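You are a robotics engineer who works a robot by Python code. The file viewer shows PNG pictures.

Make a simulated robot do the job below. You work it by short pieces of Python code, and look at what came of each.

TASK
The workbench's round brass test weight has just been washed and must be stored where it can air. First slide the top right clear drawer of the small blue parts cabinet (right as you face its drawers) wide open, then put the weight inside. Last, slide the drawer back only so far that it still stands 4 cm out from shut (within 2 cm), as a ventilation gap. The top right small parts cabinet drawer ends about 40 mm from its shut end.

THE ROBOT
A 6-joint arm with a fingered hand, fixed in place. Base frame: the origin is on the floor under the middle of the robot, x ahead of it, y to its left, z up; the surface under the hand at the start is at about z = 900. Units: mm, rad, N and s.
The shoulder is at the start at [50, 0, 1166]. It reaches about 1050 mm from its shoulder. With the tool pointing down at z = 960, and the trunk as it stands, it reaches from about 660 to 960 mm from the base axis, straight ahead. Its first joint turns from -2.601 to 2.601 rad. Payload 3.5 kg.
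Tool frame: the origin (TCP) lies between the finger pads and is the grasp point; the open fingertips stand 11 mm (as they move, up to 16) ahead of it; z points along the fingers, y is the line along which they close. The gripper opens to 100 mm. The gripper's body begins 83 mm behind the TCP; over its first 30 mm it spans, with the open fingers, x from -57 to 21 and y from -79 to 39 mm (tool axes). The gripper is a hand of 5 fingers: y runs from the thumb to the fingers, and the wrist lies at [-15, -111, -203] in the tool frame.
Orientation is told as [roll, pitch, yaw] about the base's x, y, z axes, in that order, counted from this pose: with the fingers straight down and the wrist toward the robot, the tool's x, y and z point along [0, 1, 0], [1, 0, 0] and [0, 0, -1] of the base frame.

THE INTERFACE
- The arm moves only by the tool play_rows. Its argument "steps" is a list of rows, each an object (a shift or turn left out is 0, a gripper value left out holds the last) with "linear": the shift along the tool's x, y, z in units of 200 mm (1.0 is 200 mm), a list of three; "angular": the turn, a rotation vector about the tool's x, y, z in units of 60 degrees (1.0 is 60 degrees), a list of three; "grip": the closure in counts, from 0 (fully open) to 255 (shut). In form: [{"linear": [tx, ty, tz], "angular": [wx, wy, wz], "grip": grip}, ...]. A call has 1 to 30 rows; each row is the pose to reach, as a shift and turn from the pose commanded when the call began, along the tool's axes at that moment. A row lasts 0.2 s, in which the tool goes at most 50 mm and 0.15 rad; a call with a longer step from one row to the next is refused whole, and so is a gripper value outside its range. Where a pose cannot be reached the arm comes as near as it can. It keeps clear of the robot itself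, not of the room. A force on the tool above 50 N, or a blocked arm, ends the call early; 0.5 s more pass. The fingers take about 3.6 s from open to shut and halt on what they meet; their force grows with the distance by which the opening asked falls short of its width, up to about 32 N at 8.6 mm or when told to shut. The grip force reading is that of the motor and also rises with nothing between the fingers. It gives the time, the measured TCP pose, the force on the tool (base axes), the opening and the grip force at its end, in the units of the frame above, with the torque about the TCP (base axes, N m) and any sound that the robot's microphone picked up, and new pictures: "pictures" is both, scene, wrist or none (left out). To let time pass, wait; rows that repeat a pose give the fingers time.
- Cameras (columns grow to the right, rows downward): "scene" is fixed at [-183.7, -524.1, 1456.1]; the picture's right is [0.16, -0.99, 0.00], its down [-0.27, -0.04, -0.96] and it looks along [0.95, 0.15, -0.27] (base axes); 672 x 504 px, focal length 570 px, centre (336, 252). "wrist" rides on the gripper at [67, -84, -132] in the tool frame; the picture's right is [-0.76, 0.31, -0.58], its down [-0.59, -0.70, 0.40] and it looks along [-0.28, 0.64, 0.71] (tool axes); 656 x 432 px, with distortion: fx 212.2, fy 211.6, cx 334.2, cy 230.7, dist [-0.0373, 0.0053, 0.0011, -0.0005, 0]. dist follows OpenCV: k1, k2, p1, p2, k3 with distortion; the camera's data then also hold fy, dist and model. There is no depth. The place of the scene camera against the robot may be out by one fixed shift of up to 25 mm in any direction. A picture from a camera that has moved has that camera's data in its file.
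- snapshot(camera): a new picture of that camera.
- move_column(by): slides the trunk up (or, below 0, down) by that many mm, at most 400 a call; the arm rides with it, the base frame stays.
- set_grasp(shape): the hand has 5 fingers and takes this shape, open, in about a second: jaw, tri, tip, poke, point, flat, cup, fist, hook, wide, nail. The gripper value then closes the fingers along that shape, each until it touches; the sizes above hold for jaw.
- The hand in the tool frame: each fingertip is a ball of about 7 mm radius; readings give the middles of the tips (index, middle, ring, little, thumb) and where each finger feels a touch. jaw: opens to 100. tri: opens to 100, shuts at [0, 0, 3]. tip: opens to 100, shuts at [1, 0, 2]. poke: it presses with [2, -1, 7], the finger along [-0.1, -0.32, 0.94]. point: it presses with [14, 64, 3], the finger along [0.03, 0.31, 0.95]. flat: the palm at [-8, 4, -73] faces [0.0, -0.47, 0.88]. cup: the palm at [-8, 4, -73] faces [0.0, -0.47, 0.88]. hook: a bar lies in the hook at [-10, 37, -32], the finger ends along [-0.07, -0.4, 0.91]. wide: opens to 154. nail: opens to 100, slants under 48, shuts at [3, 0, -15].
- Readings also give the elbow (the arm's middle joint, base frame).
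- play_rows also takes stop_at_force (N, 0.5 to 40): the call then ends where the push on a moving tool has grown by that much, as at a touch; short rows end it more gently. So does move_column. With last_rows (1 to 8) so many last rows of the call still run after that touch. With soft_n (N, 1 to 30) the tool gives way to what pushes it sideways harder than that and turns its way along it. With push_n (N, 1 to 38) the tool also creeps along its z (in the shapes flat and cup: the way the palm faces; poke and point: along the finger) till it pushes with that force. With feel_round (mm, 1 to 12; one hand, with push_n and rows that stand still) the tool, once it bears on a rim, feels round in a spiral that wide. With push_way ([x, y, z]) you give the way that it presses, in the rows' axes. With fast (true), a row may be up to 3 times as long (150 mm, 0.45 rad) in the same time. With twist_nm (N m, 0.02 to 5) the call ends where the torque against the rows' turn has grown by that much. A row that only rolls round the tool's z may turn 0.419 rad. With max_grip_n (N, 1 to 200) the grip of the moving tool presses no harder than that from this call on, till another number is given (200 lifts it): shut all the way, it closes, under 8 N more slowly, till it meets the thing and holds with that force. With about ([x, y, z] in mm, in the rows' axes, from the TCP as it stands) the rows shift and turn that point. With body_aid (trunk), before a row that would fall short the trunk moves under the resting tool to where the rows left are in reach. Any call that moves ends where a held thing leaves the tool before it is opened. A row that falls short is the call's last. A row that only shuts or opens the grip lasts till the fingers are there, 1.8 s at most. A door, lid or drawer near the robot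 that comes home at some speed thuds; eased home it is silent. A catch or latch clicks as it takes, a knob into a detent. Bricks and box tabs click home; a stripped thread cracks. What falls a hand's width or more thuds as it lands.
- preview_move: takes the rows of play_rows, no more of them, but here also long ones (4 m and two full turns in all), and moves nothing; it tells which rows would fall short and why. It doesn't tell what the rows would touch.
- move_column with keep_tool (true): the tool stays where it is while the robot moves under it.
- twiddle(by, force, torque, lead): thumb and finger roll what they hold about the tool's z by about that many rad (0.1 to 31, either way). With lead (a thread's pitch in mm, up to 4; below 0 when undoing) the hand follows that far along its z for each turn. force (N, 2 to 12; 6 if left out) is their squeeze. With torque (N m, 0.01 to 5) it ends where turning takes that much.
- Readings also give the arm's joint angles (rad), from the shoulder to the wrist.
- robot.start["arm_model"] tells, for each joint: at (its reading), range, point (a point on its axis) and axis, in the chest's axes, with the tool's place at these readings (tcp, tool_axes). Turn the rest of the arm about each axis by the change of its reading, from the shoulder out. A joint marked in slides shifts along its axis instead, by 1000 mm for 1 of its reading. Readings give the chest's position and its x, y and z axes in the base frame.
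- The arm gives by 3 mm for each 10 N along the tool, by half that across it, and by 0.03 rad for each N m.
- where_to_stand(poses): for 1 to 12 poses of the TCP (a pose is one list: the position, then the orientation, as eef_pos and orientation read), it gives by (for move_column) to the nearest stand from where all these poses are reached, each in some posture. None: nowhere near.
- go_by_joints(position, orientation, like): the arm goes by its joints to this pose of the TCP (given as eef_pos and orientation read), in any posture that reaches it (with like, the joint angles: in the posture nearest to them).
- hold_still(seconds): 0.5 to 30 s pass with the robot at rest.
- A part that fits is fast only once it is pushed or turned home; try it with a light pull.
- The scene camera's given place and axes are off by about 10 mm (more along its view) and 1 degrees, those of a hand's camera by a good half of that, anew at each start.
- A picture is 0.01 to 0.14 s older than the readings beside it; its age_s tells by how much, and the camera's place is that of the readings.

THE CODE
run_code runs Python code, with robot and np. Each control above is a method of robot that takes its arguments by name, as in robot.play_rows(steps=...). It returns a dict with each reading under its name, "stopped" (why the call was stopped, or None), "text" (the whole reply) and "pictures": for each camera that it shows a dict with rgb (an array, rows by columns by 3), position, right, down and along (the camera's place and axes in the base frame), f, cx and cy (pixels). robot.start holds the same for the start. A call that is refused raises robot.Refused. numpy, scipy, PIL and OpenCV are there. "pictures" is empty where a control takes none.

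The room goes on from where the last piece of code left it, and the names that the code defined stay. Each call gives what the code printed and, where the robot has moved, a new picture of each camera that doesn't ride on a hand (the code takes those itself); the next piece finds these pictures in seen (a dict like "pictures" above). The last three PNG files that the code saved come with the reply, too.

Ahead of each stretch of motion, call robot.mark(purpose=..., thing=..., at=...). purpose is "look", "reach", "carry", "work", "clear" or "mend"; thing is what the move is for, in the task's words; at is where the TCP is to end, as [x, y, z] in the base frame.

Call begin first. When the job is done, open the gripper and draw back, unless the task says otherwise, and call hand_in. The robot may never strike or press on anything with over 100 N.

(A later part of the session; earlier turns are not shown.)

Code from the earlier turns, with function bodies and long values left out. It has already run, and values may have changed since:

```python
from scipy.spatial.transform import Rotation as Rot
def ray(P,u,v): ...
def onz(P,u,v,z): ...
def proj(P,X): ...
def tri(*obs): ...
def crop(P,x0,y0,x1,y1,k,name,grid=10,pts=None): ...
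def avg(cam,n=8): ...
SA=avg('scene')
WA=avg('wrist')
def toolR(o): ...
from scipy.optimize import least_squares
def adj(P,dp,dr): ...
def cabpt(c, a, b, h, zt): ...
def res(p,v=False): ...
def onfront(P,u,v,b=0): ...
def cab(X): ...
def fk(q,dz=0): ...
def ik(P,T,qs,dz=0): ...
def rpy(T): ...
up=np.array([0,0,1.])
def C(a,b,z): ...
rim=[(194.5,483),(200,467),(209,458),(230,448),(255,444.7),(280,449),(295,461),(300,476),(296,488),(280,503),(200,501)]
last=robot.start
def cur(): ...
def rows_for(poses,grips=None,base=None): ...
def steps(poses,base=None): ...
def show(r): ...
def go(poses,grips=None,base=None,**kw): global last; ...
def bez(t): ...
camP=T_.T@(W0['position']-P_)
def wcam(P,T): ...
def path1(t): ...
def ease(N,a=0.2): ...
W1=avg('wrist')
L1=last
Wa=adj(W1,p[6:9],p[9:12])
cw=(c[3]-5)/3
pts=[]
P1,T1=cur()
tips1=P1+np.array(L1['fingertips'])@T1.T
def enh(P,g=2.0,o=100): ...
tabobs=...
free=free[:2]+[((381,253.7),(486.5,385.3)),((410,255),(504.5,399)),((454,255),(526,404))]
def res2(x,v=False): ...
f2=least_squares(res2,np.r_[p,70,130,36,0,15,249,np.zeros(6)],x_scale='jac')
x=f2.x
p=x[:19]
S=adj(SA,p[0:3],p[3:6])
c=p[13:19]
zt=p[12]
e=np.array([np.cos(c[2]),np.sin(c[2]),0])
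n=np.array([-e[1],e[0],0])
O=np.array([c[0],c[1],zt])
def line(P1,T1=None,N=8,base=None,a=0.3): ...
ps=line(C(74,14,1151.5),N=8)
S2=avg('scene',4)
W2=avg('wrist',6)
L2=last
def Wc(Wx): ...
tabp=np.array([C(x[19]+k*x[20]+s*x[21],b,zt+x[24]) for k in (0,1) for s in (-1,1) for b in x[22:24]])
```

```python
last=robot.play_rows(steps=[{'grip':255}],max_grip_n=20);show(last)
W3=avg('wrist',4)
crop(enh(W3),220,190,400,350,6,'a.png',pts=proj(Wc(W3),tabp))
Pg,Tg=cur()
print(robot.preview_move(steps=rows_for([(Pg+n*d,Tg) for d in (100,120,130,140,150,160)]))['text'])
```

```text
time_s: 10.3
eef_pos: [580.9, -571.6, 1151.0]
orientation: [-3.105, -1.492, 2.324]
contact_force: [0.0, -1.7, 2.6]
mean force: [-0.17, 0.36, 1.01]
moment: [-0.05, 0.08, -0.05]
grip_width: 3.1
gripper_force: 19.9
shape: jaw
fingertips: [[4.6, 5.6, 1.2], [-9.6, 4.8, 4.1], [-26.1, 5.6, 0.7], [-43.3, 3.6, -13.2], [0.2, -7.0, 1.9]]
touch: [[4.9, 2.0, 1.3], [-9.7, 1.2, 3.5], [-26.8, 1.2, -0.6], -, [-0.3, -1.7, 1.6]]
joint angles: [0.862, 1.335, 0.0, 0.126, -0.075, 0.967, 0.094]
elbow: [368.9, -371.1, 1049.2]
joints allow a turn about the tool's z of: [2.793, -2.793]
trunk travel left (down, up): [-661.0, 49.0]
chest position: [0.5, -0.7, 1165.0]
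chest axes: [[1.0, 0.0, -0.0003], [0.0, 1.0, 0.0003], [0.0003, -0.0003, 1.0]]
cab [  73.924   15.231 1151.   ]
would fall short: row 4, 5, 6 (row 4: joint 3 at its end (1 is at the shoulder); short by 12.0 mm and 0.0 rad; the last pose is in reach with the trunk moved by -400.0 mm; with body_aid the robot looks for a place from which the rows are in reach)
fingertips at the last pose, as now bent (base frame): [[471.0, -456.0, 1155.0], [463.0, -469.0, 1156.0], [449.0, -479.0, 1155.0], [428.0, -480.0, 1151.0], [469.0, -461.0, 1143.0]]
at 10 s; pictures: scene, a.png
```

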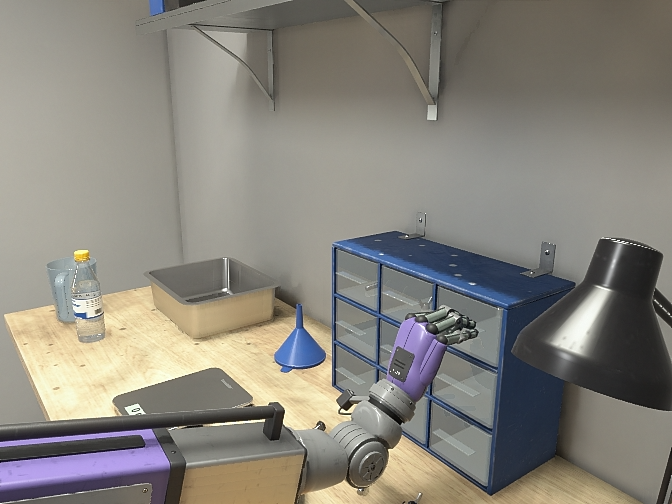

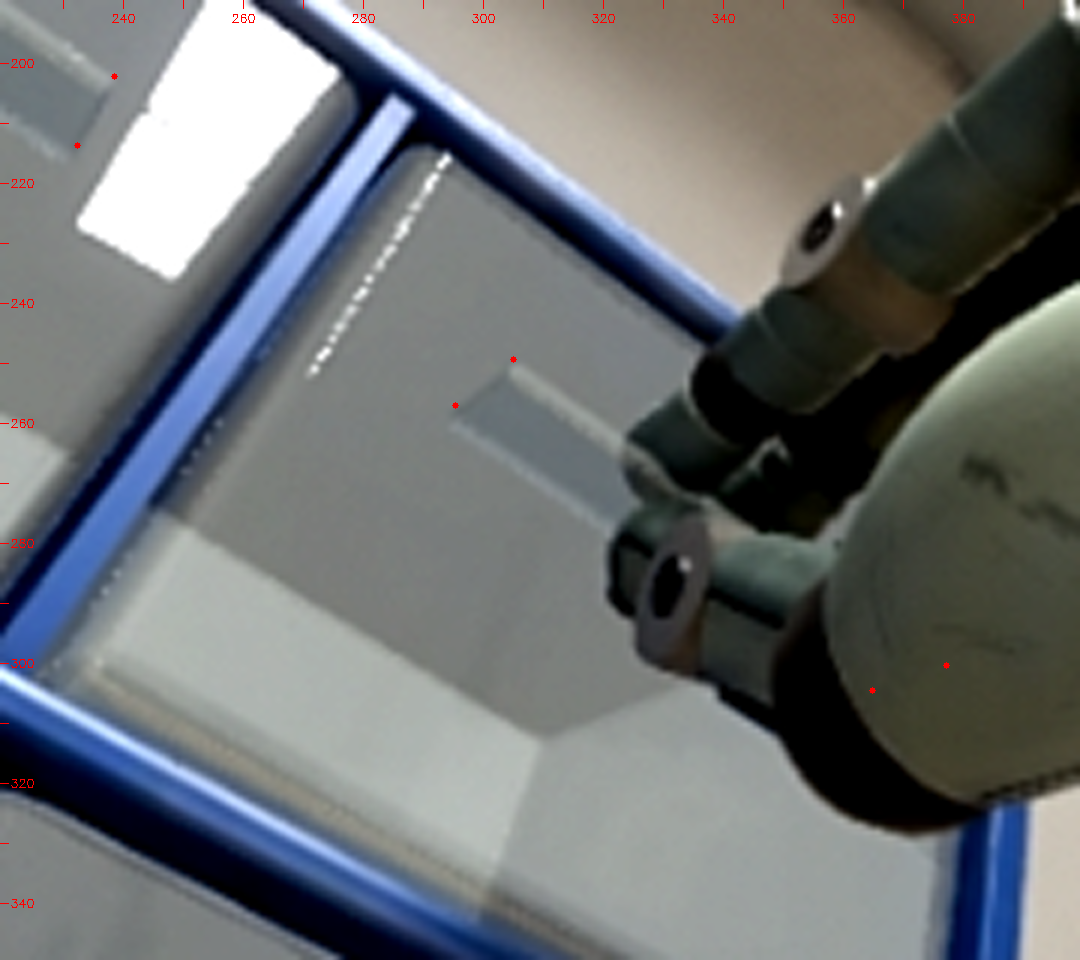

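```python
Pt=Pg+n*122
robot.mark(purpose='work',thing='top right clear drawer (slide wide open)',at=[float(v) for v in Pt])
r=go(line(Pt,N=24,a=0.08),stop_at_force=7)
S4=avg('scene',6);W4=avg('wrist',6);L4=last
crop(enh(W4),100,120,440,432,3,'a.png')
crop(S4,320,250,530,430,6,'b.png')
```

```text
time_s: 16.0
eef_pos: [494.9, -485.2, 1151.0]
orientation: [-3.097, -1.484, 2.316]
contact_force: [2.2, -0.4, 5.7]
moment: [-0.12, 0.16, -0.01]
grip_width: 0.2
gripper_force: 19.5
shape: jaw
fingertips: [[2.5, 5.9, 0.7], [-9.6, 4.8, 4.1], [-28.8, 6.0, 1.7], [-43.3, 3.6, -13.2], [0.2, -7.0, 1.9]]
touch: [[2.9, 2.5, 1.2], [-9.9, 0.3, 3.9], [-28.1, 1.2, 0.6], -, [0.5, -1.8, 3.2]]
joint angles: [0.881, 1.274, 0.0, 0.009, -0.089, 1.033, 0.11]
elbow: [287.5, -285.6, 1052.1]
joints allow a turn about the tool's z of: [0.524, -1.047]
trunk travel left (down, up): [-661.0, 49.0]
chest position: [0.9, 0.0, 1166.9]
chest axes: [[1.0, 0.0001, -0.0002], [-0.0001, 1.0, -0.0002], [0.0002, 0.0002, 1.0]]
cab [  74.583  137.134 1151.   ]
at 16 s; pictures: scene, a.png, b.png
```

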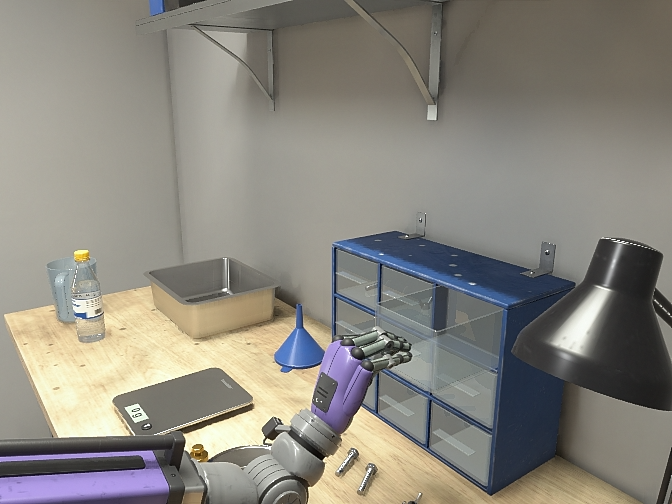

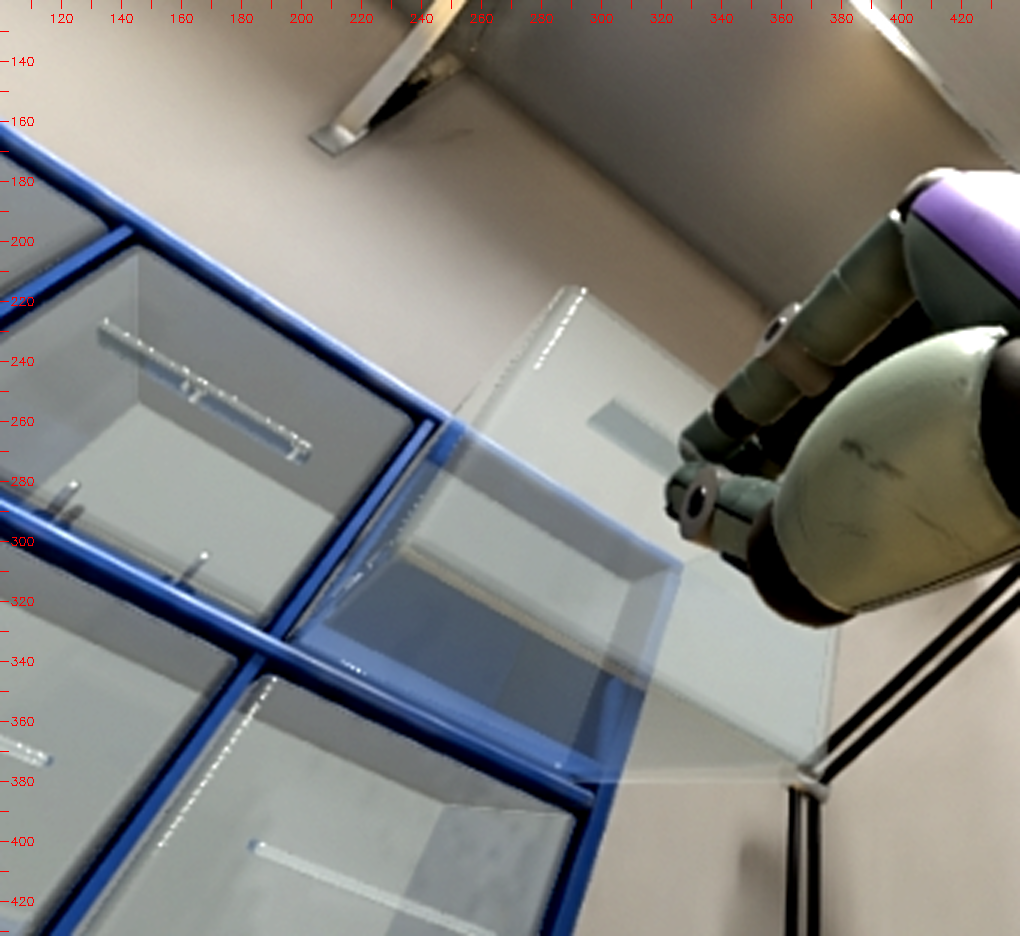

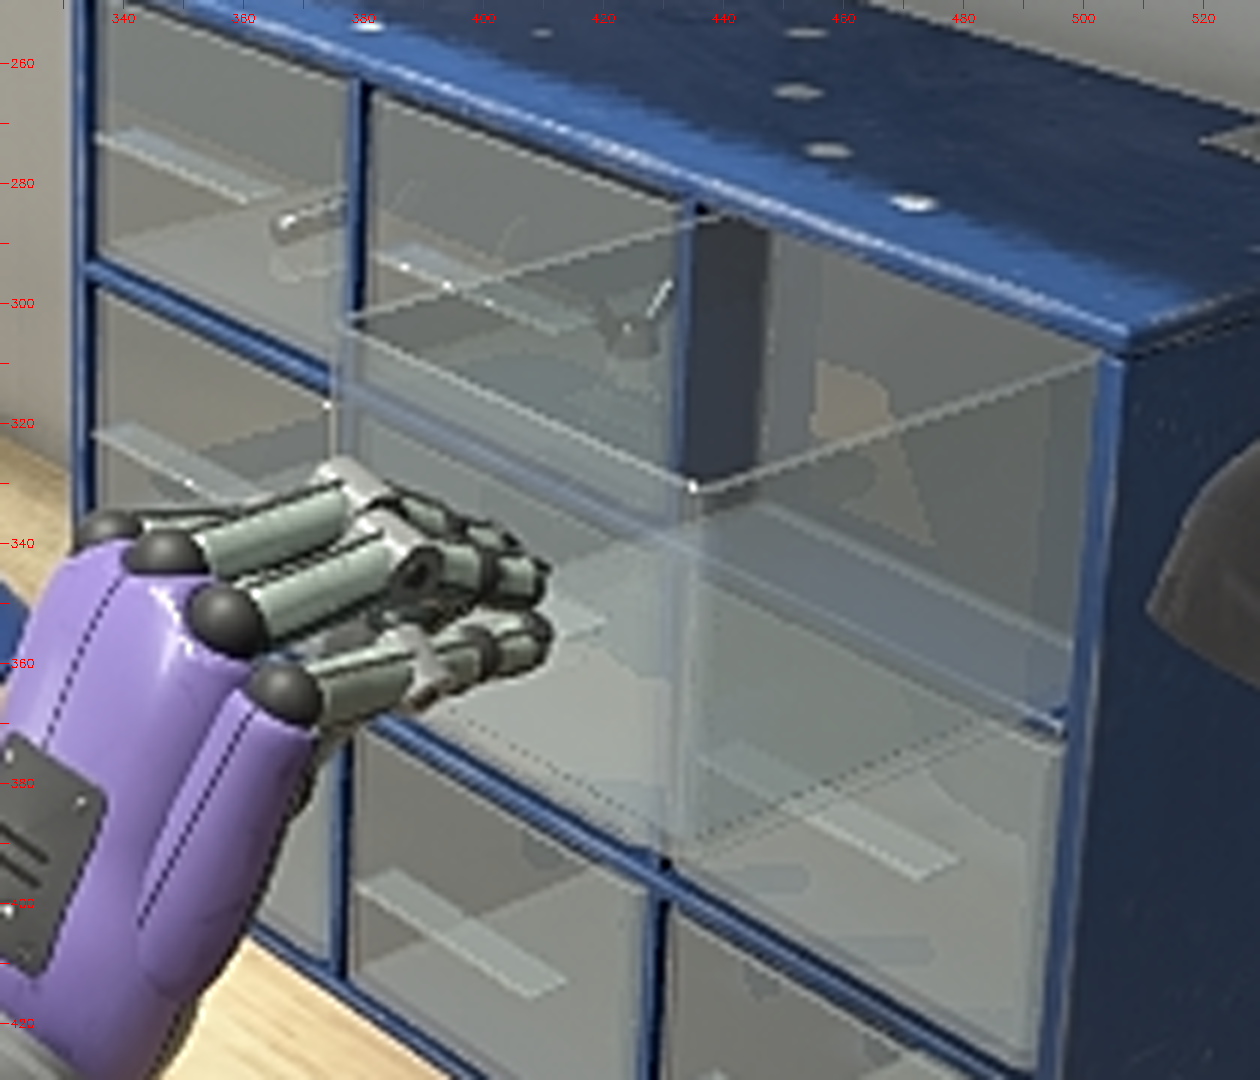

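```python
def ona(P,u,v,a):
    o,d=ray(P,u,v);return o+d*((O+a*e-o)@e)/(d@e)
for uv in [(437,285.8),(502,308.7)]: print('rim at the cabinet',cab(onfront(S,*uv)))
zr=onfront(S,502,308.7)[2]
for uv in [(375.5,303),(435,331),(400,296),(470,319.5),(405,316.5)]: print('rim',cab(onz(S,*uv,zr)))
print('back',cab(ona(S,447.3,300,129)),cab(ona(S,446,333,129)))
print('tab root right',cab(onz(S,420,353.7,1151.7)),'wrist tab',cab(onz(Wc(W4),304,252.8,1151.7)),cab(ona(Wc(W4),304,252.8,105.8)))
print('bottom',cab(ona(S,432,393.5,8)),cab(ona(S,470,376,8)))
crop(enh(S4,2.5,130),360,270,520,410,8,'b.png')
```

```text
rim at the cabinet [ 127.794    0.    1189.183]
rim at the cabinet [   8.896    0.    1190.555]
rim [ 124.799  122.766 1190.555]
rim [  10.197  125.254 1190.555]
rim [ 125.351   77.002 1190.555]
rim [   9.22    63.236 1190.555]
rim [  65.411  123.196 1190.555]
back [ 129.     -25.77  1160.373] [ 129.     -27.197 1104.929]
tab root right [  32.814  126.075 1151.7  ] wrist tab [ 106.037  137.385 1151.7  ] [ 105.8    136.57  1152.326]
bottom [   8.     127.077 1107.375] [   8.      56.705 1109.251]
at 16 s; pictures: b.png
```

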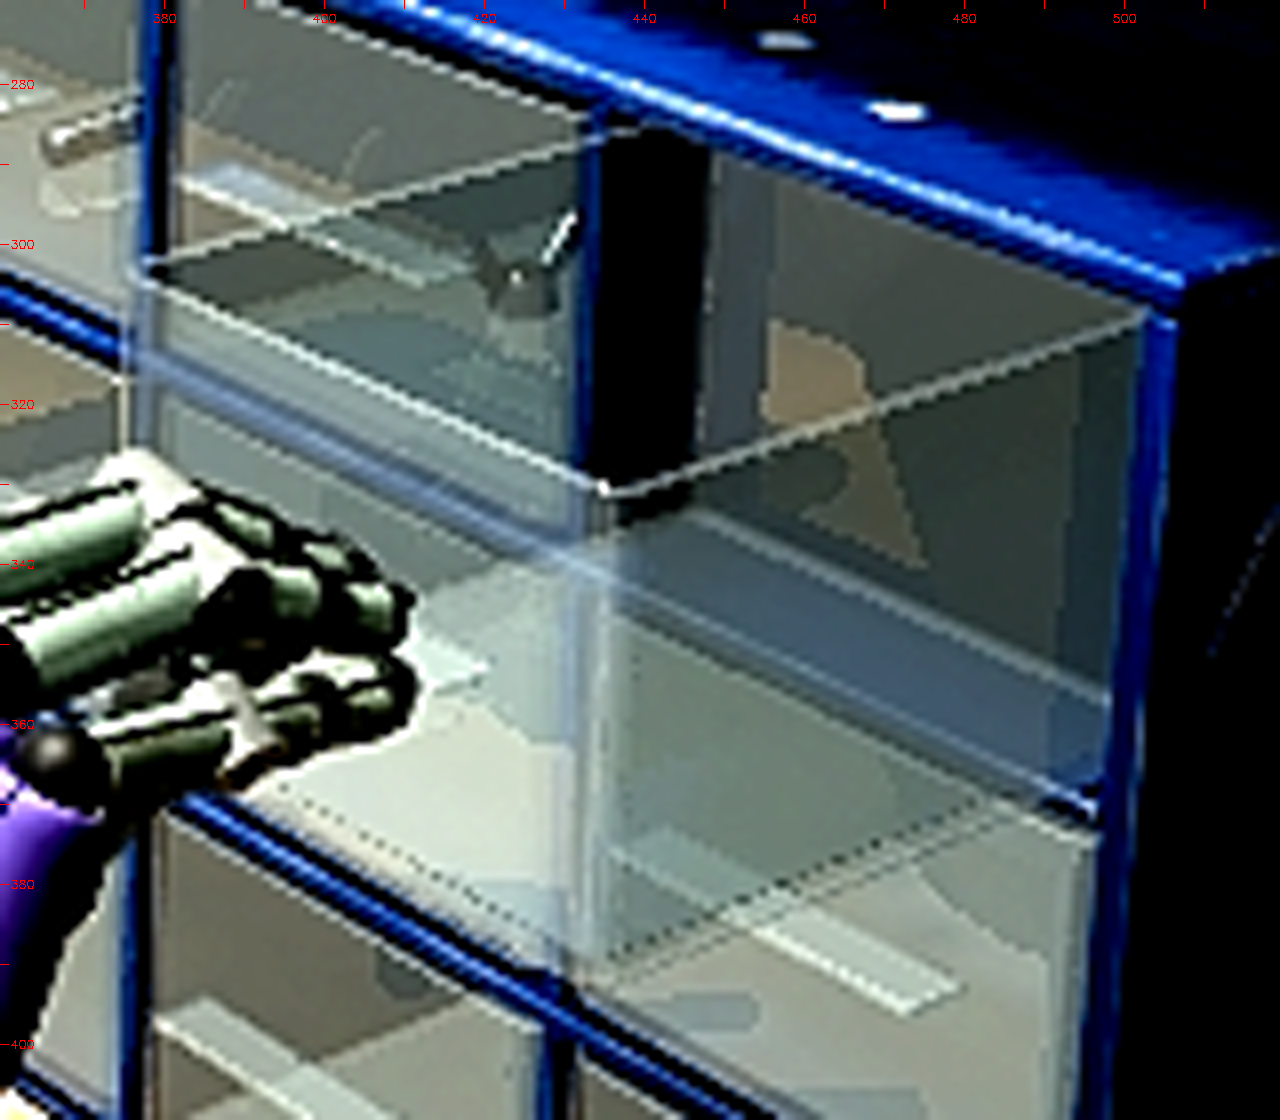

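```python
def pose(L): return np.array(L['eef_pos'],float),toolR(L['orientation'])
def ontoolx(Cm,L,u,v,xx):
    P,T=pose(L);o,d=ray(Cm,u,v);o=T.T@(o-P);d=T.T@d;return (o+d*(xx-o[0])/d[0]).round(1)
print('open 19')
for nm,u,v,xx in [('midMCP',420,318.5,-8),('ringMCP',431,328,-27),('litMCP',440.5,339,-45),('ringPIP',457.5,314.5,-35),('midPIP',449,306,-18),('ringtip',471,317,-28),('thumbIP',450.5,345.5,-9)]: print(nm,ontoolx(S,L2,u,v,xx))
for nm,u,v,xx in [('idxPIP',356.5,224,15),('idxtip',334,256,5),('thumbIP',325.5,302.5,9),('thumbMCP',372,320,2)]: print(nm,ontoolx(Wc(W2),L2,u,v,xx))
print('open 32')
for nm,u,v,xx in [('ringPIP',429,322,-35),('thumbIP',425.5,359.5,-9)]: print(nm,ontoolx(S,L1,u,v,xx))
for nm,u,v,xx in [('idxPIP',361,214,15),('thumbIP',322.7,311,9)]: print(nm,ontoolx(Wc(W1),L1,u,v,xx))
print('open 100')
for nm,u,v,xx in [('thumbIP',197.5,224,0),('thumbMCP',198,203,0),('thumbbase',196,178,0)]: print(nm,ontoolx(S,robot.start,u,v,xx))
P_,T_=pose(robot.start)
for nm,s_,w_ in [('thumbMCP',(198,203),(365,333)),('thumbIP',(197.5,224),(322,358))]:
    X,er=tri((S,*s_),(Wc(WA),*w_));print(nm,T_.T@(X-P_),er)
# weight model
def circ(X,r,N=60): 
    a=np.linspace(0,2*np.pi,N,endpoint=False);return X+r*np.stack([np.cos(a),np.sin(a),0*a],1)
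for hb in (27,28,29,30,31,32):
    X=onz(S,197.6,454.5,zt+hb);ps_=proj(S,circ(X,14.5));pb=proj(S,circ(np.r_[X[:2],zt],14.5))
    o,d=ray(S,197.2,446.3);t=((X-o)[:2]@d[:2])/(d[:2]@d[:2])
    print(hb,X,ps_.min(0),ps_.max(0),pb.max(0),'top',(o+d*t)[2]-zt)
```

```text
open 19
midMCP [ -8.   35.1 -77. ]
ringMCP [-27.   27.6 -76. ]
litMCP [-45.   18.9 -77.2]
ringPIP [-35.   36.  -34.4]
midPIP [-18.   42.2 -32.4]
ringtip [-28.   18.3   0.7]
thumbIP [ -9.  -25.8 -19.6]
idxPIP [ 15.   25.  -31.6]
idxtip [ 5.  18.2  6. ]
thumbIP [  9.  -30.7 -16.1]
thumbMCP [  2.  -42.5 -52.6]
open 32
ringPIP [-35.   39.9 -36.4]
thumbIP [ -9.  -31.9 -18.1]
idxPIP [ 15.   31.7 -34. ]
thumbIP [  9.  -38.  -16.9]
open 100
thumbIP [  0.  -59.4 -19.8]
thumbMCP [ -0.  -51.5 -53.3]
thumbbase [  0.  -52.7 -94.6]
thumbMCP [  1.749 -49.604 -51.961] [1.2, 1.2]
thumbIP [  0.221 -60.169 -19.562] [0.6, 0.6]
27 [ 528.374 -190.461  928.865] [187.936 448.814] [207.184 460.369] [208.241 475.511] top 41.552194383586425
28 [ 527.052 -191.064  929.865] [187.918 448.804] [207.202 460.38 ] [208.3   476.107] top 42.52542555825585
29 [ 525.729 -191.668  930.865] [187.9   448.793] [207.22  460.391] [208.358 476.705] top 43.498656732925156
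30 [ 524.407 -192.272  931.865] [187.882 448.783] [207.237 460.402] [208.417 477.304] top 44.47188790759458
31 [ 523.084 -192.875  932.865] [187.864 448.772] [207.255 460.413] [208.475 477.906] top 45.445119082264
32 [ 521.762 -193.479  933.865] [187.846 448.762] [207.273 460.424] [208.534 478.509] top 46.418350256933195
at 16 s; pictures: none, as the robot has not moved
```

```python
def hand(w):
    d=w-19;h=w/2+7
    ch=[[(5.5,h,3.7,7),(7,29+.35*d,-33,9),(11,30,-77,11)],
        [(-11,h,4.3,7),(-10,41+.3*d,-33,9),(-8,35,-77,10)],
        [(-27.5,h+1,.6,7),(-27,35+.3*d,-35,9),(-27,28,-76,10)],
        [(-43,h+2,-12,7),(-45,26+.3*d,-44,9),(-46,19,-77,11)],
        [(0,-h,3,8),(0,-28.5-.45*d,-18,10.5),(1,-43-.1*d,-52,12),(0,-50,-90,17)],
        [(-35,5,-90,22),(-25,-45,-125,30)],[(0,10,-90,22),(-5,-45,-125,30)],
        [(-15,-60,-135,42),(-15,-111,-203,52)],[(67,-84,-132,22),(72,-95,-145,22)]]
    out=[]
    for cc in ch:
        cc=np.array(cc,float)
        for a_,b_ in zip(cc,cc[1:]):
            out+= [a_+(b_-a_)*s for s in np.linspace(0,1,7)]
    return np.array(out)
def boxd(X,lo_,hi_):
    d=np.maximum(np.array(lo_)-X,X-np.array(hi_));return np.linalg.norm(np.maximum(d,0),axis=1)+np.minimum(d.max(1),0)
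bowl=np.array([484,-285,zt+32,76.])
def clear(P,T,w,op=121.5):
    H=hand(w);X=P+H[:,:3]@T.T;r=H[:,3];Y=np.stack([(X-O)@e,(X-O)@n,X[:,2]],1);fb=op+2.5
    o={}
    o['cab']=boxd(Y,[0,-160,900],[396,1,1201]);o['tabs']=boxd(Y,[150,0,900],[380,17,1154])
    o['L']=boxd(Y,[124,0,1106],[128,fb,1191]);o['R']=boxd(Y,[8,0,1106],[12,fb,1191]);o['F']=boxd(Y,[8,fb-4,1106],[128,fb,1191]);o['tab']=boxd(Y,[32,fb,1150],[106,fb+15,1153.5])
    o['table']=X[:,2]-zt
    o['bowl']=np.hypot(np.linalg.norm(X[:,:2]-bowl[:2],axis=1)-bowl[3]+1,np.maximum(X[:,2]-bowl[2]+1,0))-1
    return {k:round(float((v-r).min()),1) for k,v in o.items()}
def Tdown(az):
    a=np.radians(az);y=np.array([np.cos(a),np.sin(a),0]);z=-up;return np.stack([np.cross(y,z),y,z],1)
for nm,w,zz in (('knob',24,1109+42),('body',38,1109+25)):
  for az in (-45,-60,-75,-90,-100,-110,-120,-135):
    best=max((min(v for k,v in clear(C(a,b,zz),Tdown(az),w).items() if k in('cab','L','R','F')),a,b) for a in range(45,95,2) for b in range(35,85,2))
    print(nm,az,best,ik(C(best[1],best[2],zz),Tdown(az),[.8,1.8,0,.2,0,-1.3,0]))
Wt=np.array([526.8,-191.2,zt])
for az in (-95,-100,-105,-115,-135):
    print(az,ik(Wt+[0,0,42],Tdown(az),[.2,1.6,0,.0,0,-1.3,0]),clear(Wt+[0,0,42]+Tdown(az)@[2.5,-1,0],Tdown(az),27)['bowl'])
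```

```text
knob -45 (7.0, 93, 61) [ 0.825  1.864  0.     0.171  0.025 -1.218 -0.04 ]
knob -60 (10.5, 91, 59) [ 0.781  1.863  0.     0.172 -0.168 -1.239  0.27 ]
knob -75 (8.7, 83, 65) [ 0.749  1.862  0.     0.174 -0.338 -1.309  0.555]
knob -90 (5.3, 77, 75) [ 0.718  1.86   0.     0.18  -0.476 -1.418  0.819]
knob -100 (4.3, 73, 81) [ 0.703  1.856  0.     0.187 -0.548 -1.505  0.98 ]
knob -110 (4.6, 71, 77) [ 0.69   1.848  0.     0.207 -0.603 -1.596  1.135]
knob -120 (4.3, 69, 69) [ 0.683  1.838  0.     0.232 -0.642 -1.69   1.283]
knob -135 (3.5, 67, 63) [ 0.68   1.826  0.     0.265 -0.669 -1.836  1.497]
body -45 (2.3, 93, 59) [ 0.825  1.838  0.     0.168  0.025 -1.192 -0.041]
body -60 (4.5, 93, 57) [ 0.778  1.837  0.     0.17  -0.172 -1.214  0.278]
body -75 (5.2, 81, 61) [ 0.752  1.835  0.     0.173 -0.338 -1.283  0.561]
body -90 (1.2, 77, 73) [ 0.718  1.834  0.     0.177 -0.478 -1.395  0.831]
body -100 (0.2, 73, 81) [ 0.703  1.832  0.     0.183 -0.549 -1.484  0.993]
body -110 (-0.3, 69, 79) [ 0.693  1.825  0.     0.2   -0.602 -1.575  1.146]
body -120 (-1.7, 67, 75) [ 0.685  1.817  0.     0.222 -0.64  -1.672  1.295]
body -135 (-1.5, 67, 65) [ 0.68   1.804  0.     0.259 -0.666 -1.82   1.512]
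-95 [ 0.166  1.531  0.    -0.001 -0.646 -1.491  1.532] 1.6
-100 [ 0.163  1.532  0.     0.009 -0.646 -1.547  1.604] 1.8
-105 [ 0.161  1.532  0.     0.018 -0.642 -1.601  1.674] 2.2
-115 [ 0.163  1.534  0.     0.038 -0.625 -1.704  1.813] 3.3
-135 [ 0.185  1.536  0.     0.075 -0.55  -1.888  2.09 ] 2.1
at 16 s; pictures: none, as the robot has not moved
```

```python
Pc,Tc=cur();qc=np.array(last['joint angles'])
Tb=Rot.from_rotvec(e*np.radians(2.5)).as_matrix()@Tc
if Tb[2,2]<Tc[2,2]: Tb=Rot.from_rotvec(-e*np.radians(2.5)).as_matrix()@Tc
Pb=Pc+n*13+e*6
offc=Pc-fk(qc)[0];print(offc)
qb=ik(Pb-offc,Tb,qc);print(qb)
Tw=Tdown(-110);Pw=Wt+[0,0,42+65]+Tw@[2.5,-1,0]
qw=ik(Pw-offc,Tw,[.2,1.6,0,.0,-.6,-1.6,1.7]);print(qw)
def sm(t): t=np.clip(t,0,1);return t*t*(3-2*t)
def ramp(t,t0,w_=0.2):
    # starts smoothly at t0, then even to 1
    u=np.clip(t-t0,0,None);f_=lambda u:np.where(u<w_,u*u/(2*w_),u-w_/2);return float(f_(u)/f_(np.array(1-t0)))
def path2(t,qb=qb,Pb=Pb,offc=offc):
    q=qb+(qw-qb)*ramp(t,0.13)
    q[0]=qb[0]+(qw[0]-qb[0])*(t+0.25*t*(1-t))
    q[3]=np.interp(t,[0,.15,.6,1],[qb[3],.004,.008,qw[3]])
    z_=Pb[2]+(Pw[2]-Pb[2])*ramp(t,0.3,0.6)
    def r(xx):
        qq=q.copy();qq[1]=xx[0];return (fk(qq)[0]+offc)[2]-z_
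    q[1]=least_squares(r,[q[1]]).x[0]
    P,T=fk(q);return P+offc,T,q
for t in np.linspace(0,1,21):
    P,T,q=path2(t);print(round(t,2),q,cab(P).round(),clear(P,T,28))
ts=ease(30,0.12);ps2=[path2(t)[:2] for t in ts];print(steps(ps2,(Pb,Tb)).max(0))
```

```text
[ 0.123  0.165 -0.264]
[ 0.87   1.253  0.     0.004 -0.074  1.097  0.093]
[ 0.161  1.661  0.     0.032 -0.645 -1.756  1.667]
0.0 [ 0.87   1.253  0.     0.004 -0.074  1.097  0.093] [  81.  150. 1151.] {'cab': 135.4, 'tabs': 137.1, 'L': 38.5, 'R': 41.3, 'F': 12.4, 'tab': 12.2, 'table': 60.8, 'bowl': 59.8}
0.05 [ 0.826  1.253  0.     0.004 -0.074  1.097  0.093] [ 109.  150. 1151.] {'cab': 135.1, 'tabs': 125.5, 'L': 17.0, 'R': 58.9, 'F': 12.1, 'tab': 12.3, 'table': 60.8, 'bowl': 47.5}
0.1 [ 0.783  1.253  0.     0.004 -0.074  1.097  0.093] [ 137.  151. 1151.] {'cab': 135.9, 'tabs': 120.6, 'L': 14.8, 'R': 81.9, 'F': 14.8, 'tab': 15.8, 'table': 60.8, 'bowl': 38.1}
0.15 [ 0.741  1.254  0.     0.004 -0.075  1.094  0.095] [ 164.  152. 1151.] {'cab': 137.5, 'tabs': 121.5, 'L': 21.0, 'R': 106.6, 'F': 21.0, 'tab': 25.1, 'table': 61.3, 'bowl': 32.5}
0.2 [ 0.7    1.266  0.     0.004 -0.083  1.052  0.118] [ 193.  149. 1151.] {'cab': 135.5, 'tabs': 119.5, 'L': 29.9, 'R': 131.6, 'F': 29.9, 'tab': 41.5, 'table': 66.8, 'bowl': 35.0}
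0.25 [ 0.659  1.292  0.     0.005 -0.101  0.964  0.167] [ 223.  143. 1151.] {'cab': 127.8, 'tabs': 113.2, 'L': 46.7, 'R': 154.6, 'F': 46.7, 'tab': 64.8, 'table': 78.7, 'bowl': 47.1}
0.3 [ 0.62   1.332  0.     0.005 -0.128  0.83   0.241] [ 255.  134. 1151.] {'cab': 114.7, 'tabs': 100.1, 'L': 68.3, 'R': 175.1, 'F': 68.3, 'tab': 84.8, 'table': 97.6, 'bowl': 67.8}
0.35 [ 0.581  1.385  0.     0.006 -0.163  0.653  0.338] [ 287.  125. 1150.] {'cab': 101.5, 'tabs': 86.5, 'L': 87.1, 'R': 195.9, 'F': 87.1, 'tab': 103.5, 'table': 122.6, 'bowl': 94.3}
0.4 [ 0.544  1.439  0.     0.006 -0.2    0.467  0.441] [ 314.  120. 1148.] {'cab': 93.1, 'tabs': 77.5, 'L': 104.7, 'R': 215.8, 'F': 104.7, 'tab': 122.3, 'table': 148.4, 'bowl': 119.6}
0.45 [ 0.507  1.491  0.     0.007 -0.237  0.282  0.543] [ 337.  120. 1144.] {'cab': 90.0, 'tabs': 74.1, 'L': 122.8, 'R': 234.7, 'F': 122.8, 'tab': 140.9, 'table': 173.3, 'bowl': 142.8}
0.5 [ 0.471  1.54   0.     0.007 -0.274  0.097  0.645] [ 355.  123. 1139.] {'cab': 92.0, 'tabs': 76.0, 'L': 138.3, 'R': 251.1, 'F': 138.3, 'tab': 157.2, 'table': 196.9, 'bowl': 165.1}
0.55 [ 0.436  1.585  0.     0.008 -0.311 -0.088  0.747] [ 368.  130. 1132.] {'cab': 98.6, 'tabs': 82.6, 'L': 151.5, 'R': 264.4, 'F': 151.5, 'tab': 170.5, 'table': 206.5, 'bowl': 186.8}
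0.6 [ 0.402  1.625  0.     0.008 -0.349 -0.274  0.85 ] [ 376.  140. 1124.] {'cab': 109.5, 'tabs': 93.5, 'L': 162.0, 'R': 274.4, 'F': 162.0, 'tab': 180.2, 'table': 200.5, 'bowl': 200.9}
0.65 [ 0.369  1.66   0.     0.011 -0.386 -0.459  0.952] [ 380.  151. 1115.] {'cab': 118.8, 'tabs': 102.8, 'L': 169.1, 'R': 282.0, 'F': 169.1, 'tab': 187.5, 'table': 193.2, 'bowl': 206.3}
0.7 [ 0.336  1.689  0.     0.014 -0.423 -0.644  1.054] [ 380.  165. 1104.] {'cab': 130.4, 'tabs': 114.4, 'L': 174.3, 'R': 286.2, 'F': 174.3, 'tab': 191.2, 'table': 184.5, 'bowl': 189.2}
0.75 [ 0.305  1.711  0.     0.017 -0.46  -0.83   1.156] [ 375.  182. 1091.] {'cab': 146.7, 'tabs': 130.7, 'L': 179.2, 'R': 288.5, 'F': 179.2, 'tab': 194.4, 'table': 173.5, 'bowl': 167.3}
0.8 [ 0.274  1.724  0.     0.02  -0.497 -1.015  1.258] [ 367.  202. 1077.] {'cab': 167.9, 'tabs': 151.9, 'L': 184.8, 'R': 291.0, 'F': 184.8, 'tab': 199.3, 'table': 158.5, 'bowl': 144.4}
0.85 [ 0.245  1.728  0.     0.023 -0.534 -1.2    1.361] [ 356.  226. 1061.] {'cab': 193.6, 'tabs': 177.6, 'L': 191.4, 'R': 294.7, 'F': 191.4, 'tab': 207.2, 'table': 143.2, 'bowl': 122.7}
0.9 [ 0.216  1.719  0.     0.026 -0.571 -1.385  1.463] [ 341.  253. 1044.] {'cab': 221.1, 'tabs': 205.1, 'L': 195.9, 'R': 298.6, 'F': 195.9, 'tab': 211.5, 'table': 127.8, 'bowl': 99.4}
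0.95 [ 0.188  1.698  0.     0.029 -0.608 -1.571  1.565] [ 325.  285. 1027.] {'cab': 252.9, 'tabs': 236.9, 'L': 207.6, 'R': 300.7, 'F': 207.6, 'tab': 221.1, 'table': 111.4, 'bowl': 81.3}
1.0 [ 0.161  1.661  0.     0.032 -0.645 -1.756  1.667] [ 308.  320. 1009.] {'cab': 271.8, 'tabs': 257.2, 'L': 223.7, 'R': 310.6, 'F': 223.7, 'tab': 236.4, 'table': 95.7, 'bowl': 64.1}
[28.822  0.147]
at 16 s; pictures: none, as the robot has not moved
```

```python
def resample(fn,N,a=0.12,ks=35.,kr=0.12):
    tt=np.linspace(0,1,121);pp=[fn(t)[:2] for t in tt];st_=steps(pp[1:],pp[0])
    s=np.r_[0,np.cumsum(np.hypot(st_[:,0]/ks,st_[:,1]/kr))];s/=s[-1]
    return [fn(t)[:2] for t in np.interp(ease(N,a),s,tt)]
def cnt(w): return 255*(1-w/100.)
robot.mark(purpose='clear',thing='top right clear drawer',at=[float(v) for v in Pb])
ps=[(Pc,Tc)]+line(Pb,Tb,N=3)
r=go(ps,[cnt(14),cnt(20),cnt(25),cnt(28)])
P_,T_=cur();qb2=np.array(last['joint angles']);off2=P_-fk(qb2)[0]
ps2=resample(lambda t:path2(t,qb2,P_,off2),26);print(steps(ps2).max(0))
pv=robot.preview_move(steps=rows_for(ps2))['text'];print(pv)
if last['stopped'] is None and 'every row is in reach' in pv and last['grip_width']>24:
    robot.mark(purpose='reach',thing='round brass test weight',at=[float(v) for v in Pw-[0,0,65]])
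    r=go(ps2)
    S5=avg('scene',6);W5=avg('wrist',8);L5=last
    crop(W5,0,0,656,432,2,'a.png',grid=20)
```

```text
time_s: 19.1
eef_pos: [488.8, -472.2, 1149.2]
orientation: [3.109, -1.44, 2.391]
contact_force: [0.2, -0.3, 0.5]
moment: [0.02, -0.02, -0.01]
grip_width: 26.6
gripper_force: 0.1
shape: jaw
fingertips: [[6.0, 19.7, 4.4], [-11.9, 20.8, 3.8], [-28.5, 21.1, 0.2], [-43.3, 22.9, -11.3], [-0.7, -22.1, 2.9]]
joint angles: [0.869, 1.25, 0.0, 0.003, -0.066, 1.1, 0.093]
elbow: [287.3, -275.9, 1045.0]
joints allow a turn about the tool's z of: [0.175, -0.524]
trunk travel left (down, up): [-661.0, 49.0]
chest position: [0.8, -0.5, 1166.9]
chest axes: [[1.0, 0.0, -0.0002], [0.0, 1.0, 0.0002], [0.0002, -0.0002, 1.0]]
cab [  79.504  150.625 1149.2  ]
[36.496  0.138]
every row is in reach
fingertips at the last pose, as now bent (base frame): [[529.0, -213.0, 1004.0], [512.0, -209.0, 1004.0], [496.0, -203.0, 1008.0], [481.0, -200.0, 1019.0], [537.0, -172.0, 1005.0]]
time_s: 25.1
eef_pos: [529.9, -192.0, 1009.2]
orientation: [0.002, -0.003, -1.915]
contact_force: [-0.6, -0.2, -0.4]
moment: [0.01, 0.02, -0.02]
grip_width: 26.7
gripper_force: 0.1
shape: jaw
fingertips: [[5.1, 21.4, 4.2], [-11.9, 20.8, 3.8], [-28.5, 21.1, 0.2], [-42.1, 23.5, -11.1], [-0.7, -22.1, 2.9]]
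joint angles: [0.162, 1.66, 0.0, 0.031, -0.648, -1.751, 1.663]
elbow: [454.2, -66.0, 1201.1]
joints allow a turn about the tool's z of: [0.349, -0.175]
trunk travel left (down, up): [-661.0, 49.0]
chest position: [1.3, 0.2, 1166.9]
chest axes: [[1.0, 0.0, -0.0006], [0.0, 1.0, -0.0004], [0.0006, 0.0004, 1.0]]
cab [ 307.217  318.993 1009.2  ]
at 25 s; pictures: scene, a.png
```

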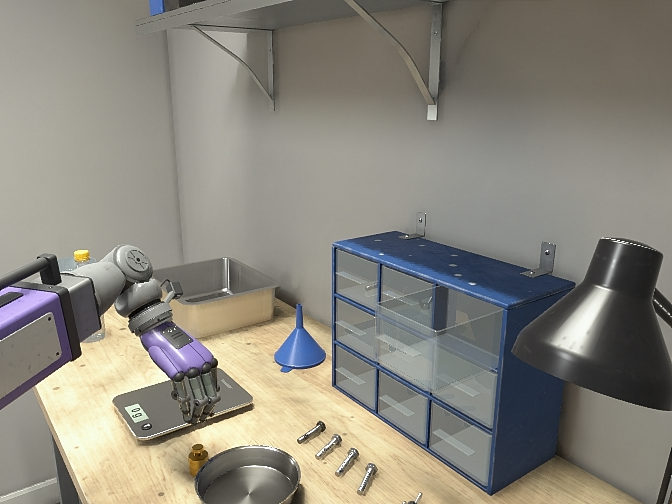

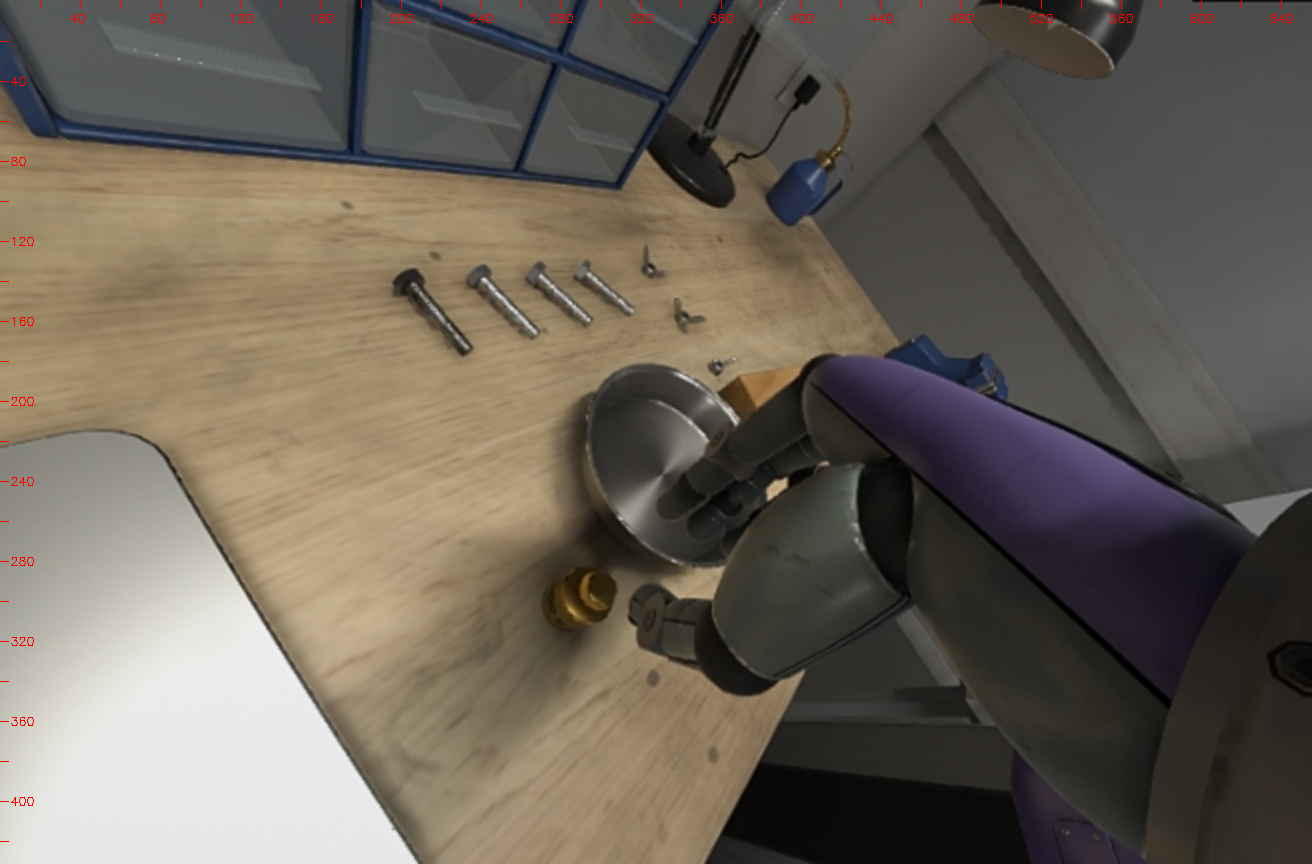

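```python
def wmodel(X,N=24): return np.r_[circ(X,14.5,N),circ(X+[0,0,28.3],14.5,N),circ(X+[0,0,42.8],8.7,N)]
P5,T5=cur();tips5=P5+np.array(L5['fingertips'])@T5.T
Wa=Wc(W5)
crop(enh(W5,1.8,70),260,270,330,330,16,'a.png',grid=5,pts=proj(Wa,wmodel(Wt)))
crop(enh(W5,1.5,90),270,165,400,300,8,'b.png',pts=proj(Wa,np.r_[circ(bowl[:3],76),tips5,[[484,-285,zt+2]]]))
crop(S5,160,370,240,485,9,'c.png',pts=proj(S,np.r_[wmodel(Wt,12),tips5]))
```

```text
at 25 s; pictures: a.png, b.png, c.png
```

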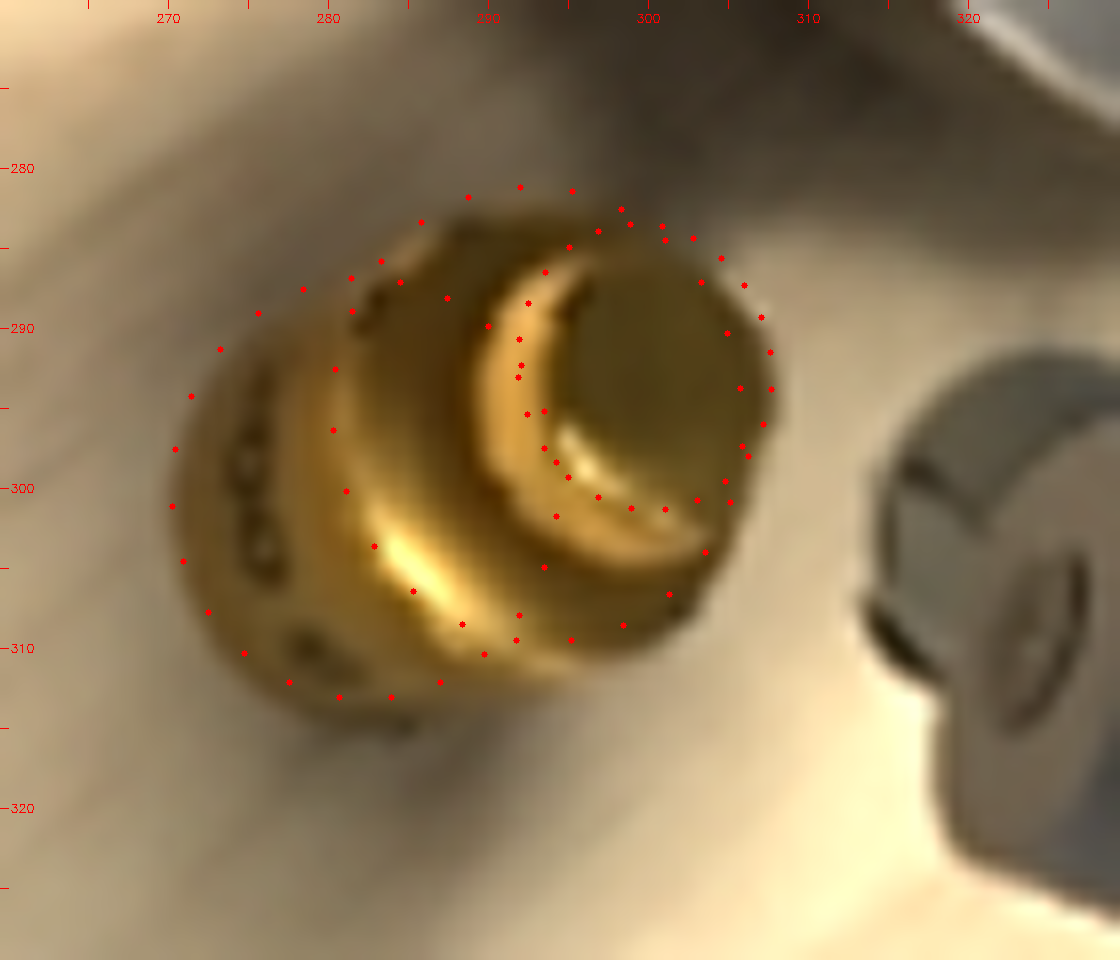

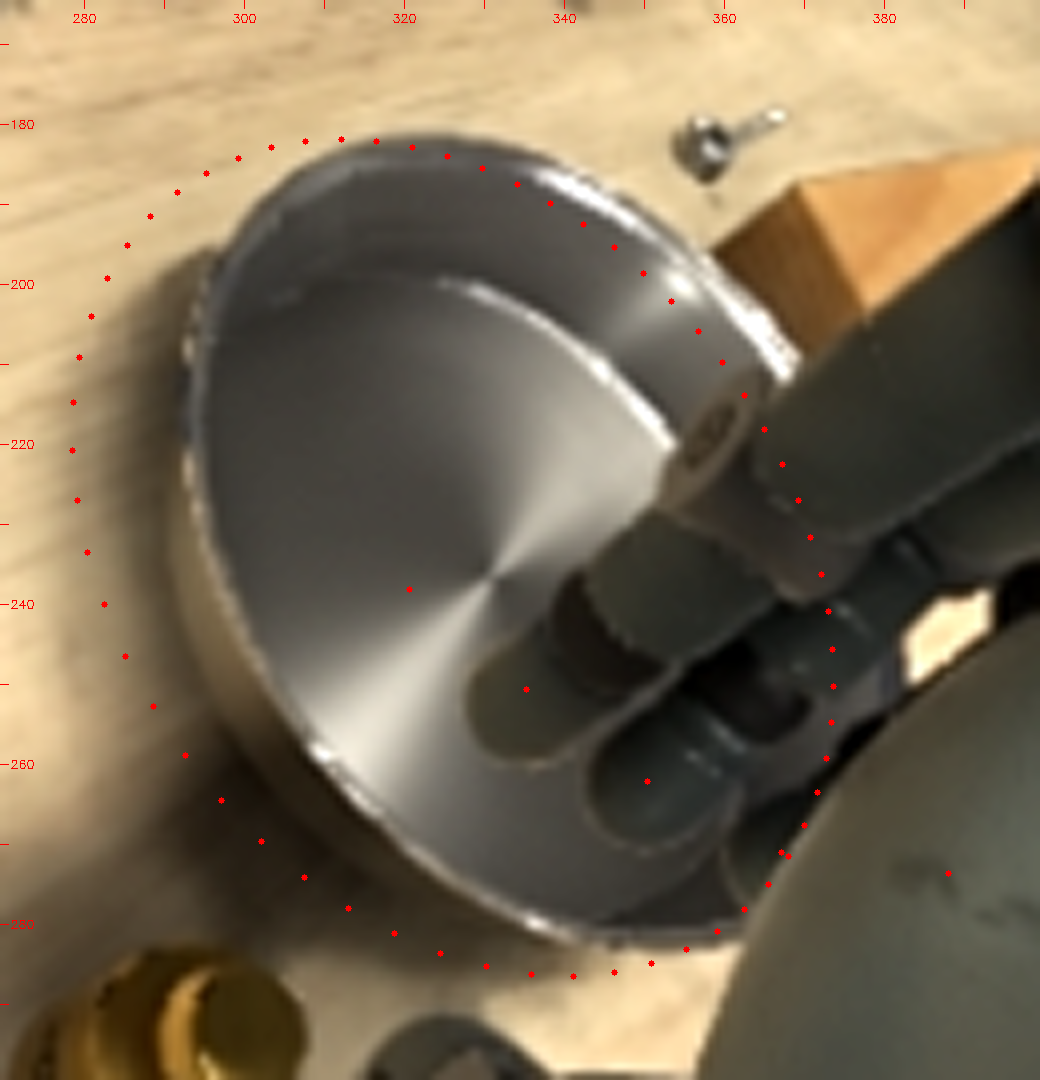

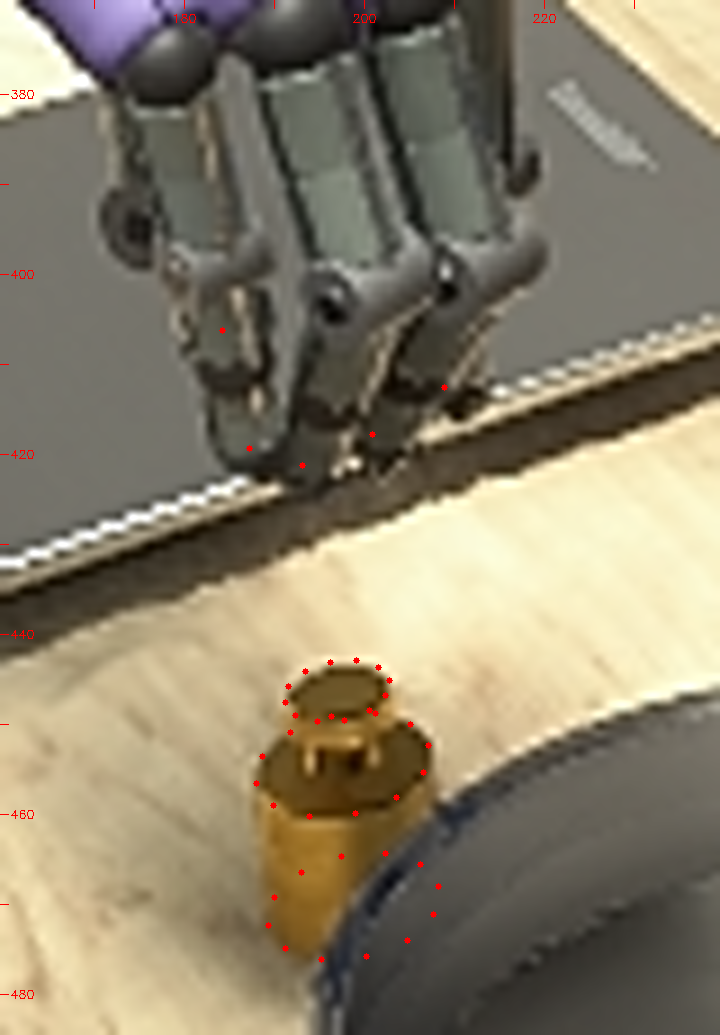

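```python
print('bowl centre',tri((S,248.5,493.5),(Wa,331,236.5)))
rimW=[(322,181),(305,186.5),(295,200),(292,220),(298,242),(309,260),(322,273),(337,281),(355,283.5),(345,186),(360,198),(369,209)]
def rb(xx):
    X=np.array([onz(S,*uv,xx[2])[:2] for uv in rim]+[onz(Wa,*uv,xx[2])[:2] for uv in rimW]);return np.linalg.norm(X-xx[:2],axis=1)-xx[3]
fb_=least_squares(rb,bowl);print(fb_.x,fb_.fun.round(1));bowl=fb_.x
print('knob top',tri((S,197.2,446.3),(Wa,300.5,293.6)))
print('shoulder',tri((S,197.6,454.5),(Wa,293.4,296.6)))
print('dist',np.linalg.norm(bowl[:2]-Wt[:2])-bowl[3],np.degrees(np.arctan2(*(bowl[:2]-Wt[:2])[::-1])))
print('knot',tri((S,344.2,433.6),(Wa,217.3,127.6),(Wc(WA),320,413)))
print('cab corners',proj(Wa,np.array([C(0,0,zt),C(c[3],0,zt)])))
print('block top',onz(Wa,369,187.5,zt+40),onz(Wa,369,187.5,zt+60))
for az in (-100,-110,-120):
  for w in (28,24,20):
    print(az,w,clear(Wt+[0,0,42]+Tdown(az)@[2.5,-1,0],Tdown(az),w)['bowl'])
```

```text
bowl centre (array([ 472.955, -288.017,  913.65 ]), [0.6, 0.6])
[ 472.771 -287.945  943.145   75.165] [-2.3 -0.5  0.4  0.3 -0.5  0.4 -1.  -0.1  0.1 -0.  -0.  -0.7 -0.7 -0.7  0.2  0.3  0.6  1.2  0.7  0.1  2.   0.6 -0.3]
knob top (array([ 526.417, -190.804,  944.658]), [0.8, 0.8])
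shoulder (array([ 526.884, -190.366,  929.734]), [0.7, 0.7])
dist 35.6443679470448 -119.18212450685988
knot (array([ 658.25 , -400.707,  901.569]), [0.7, 0.6, 0.1])
cab corners [[308.937  93.37 ]
 [ 18.409  66.224]]
block top [ 416.71  -392.6    941.865] [ 437.371 -366.434  961.865]
-100 28 2.1
-100 24 3.5
-100 20 5.1
-110 28 4.2
-110 24 5.3
-110 20 6.6
-120 28 5.1
-120 24 6.4
-120 20 7.7
at 25 s; pictures: none, as the robot has not moved
```

```python
Wt=np.array([526.3,-190.3,zt])
Pk=np.r_[Wt[:2],943.5]+T5@[2.3,-1.1,0]
r=go(line(Pk,N=12,a=0.15),stop_at_force=3)
S6=avg('scene',6);W6=avg('wrist',8);L6=last
P6,T6=cur();tips6=P6+np.array(L6['fingertips'])@T6.T;print(Pk,tips6)
crop(enh(W6,1.8,70),285,225,385,325,10,'a.png',grid=5,pts=proj(Wc(W6),np.r_[wmodel(Wt),tips6]))
crop(S6,160,400,240,485,11,'c.png',pts=proj(S,tips6))
```

```text
time_s: 28.3
eef_pos: [529.3, -190.4, 942.6]
orientation: [0.002, -0.003, -1.915]
contact_force: [0.5, 0.1, 0.4]
moment: [0.02, -0.05, -0.02]
grip_width: 26.7
gripper_force: 0.0
shape: jaw
fingertips: [[5.1, 21.4, 4.2], [-11.9, 20.8, 3.8], [-28.5, 21.1, 0.2], [-42.1, 23.5, -11.1], [-0.7, -22.1, 2.9]]
joint angles: [0.159, 1.531, 0.0, 0.028, -0.637, -1.648, 1.744]
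elbow: [454.3, -62.7, 1148.5]
joints allow a turn about the tool's z of: [0.698, -0.175]
trunk travel left (down, up): [-661.0, 49.0]
chest position: [1.3, 0.3, 1166.9]
chest axes: [[1.0, 0.0, -0.0006], [0.0, 1.0, -0.0004], [0.0006, 0.0004, 1.0]]
cab [307.929 320.546 942.6  ]
[ 528.836 -190.041  943.501] [[ 526.883 -212.28   938.474]
 [ 511.082 -205.978  938.839]
 [ 495.352 -200.646  942.406]
 [ 481.73  -198.276  953.686]
 [ 536.101 -169.37   939.632]]
at 28 s; pictures: scene, a.png, c.png
```

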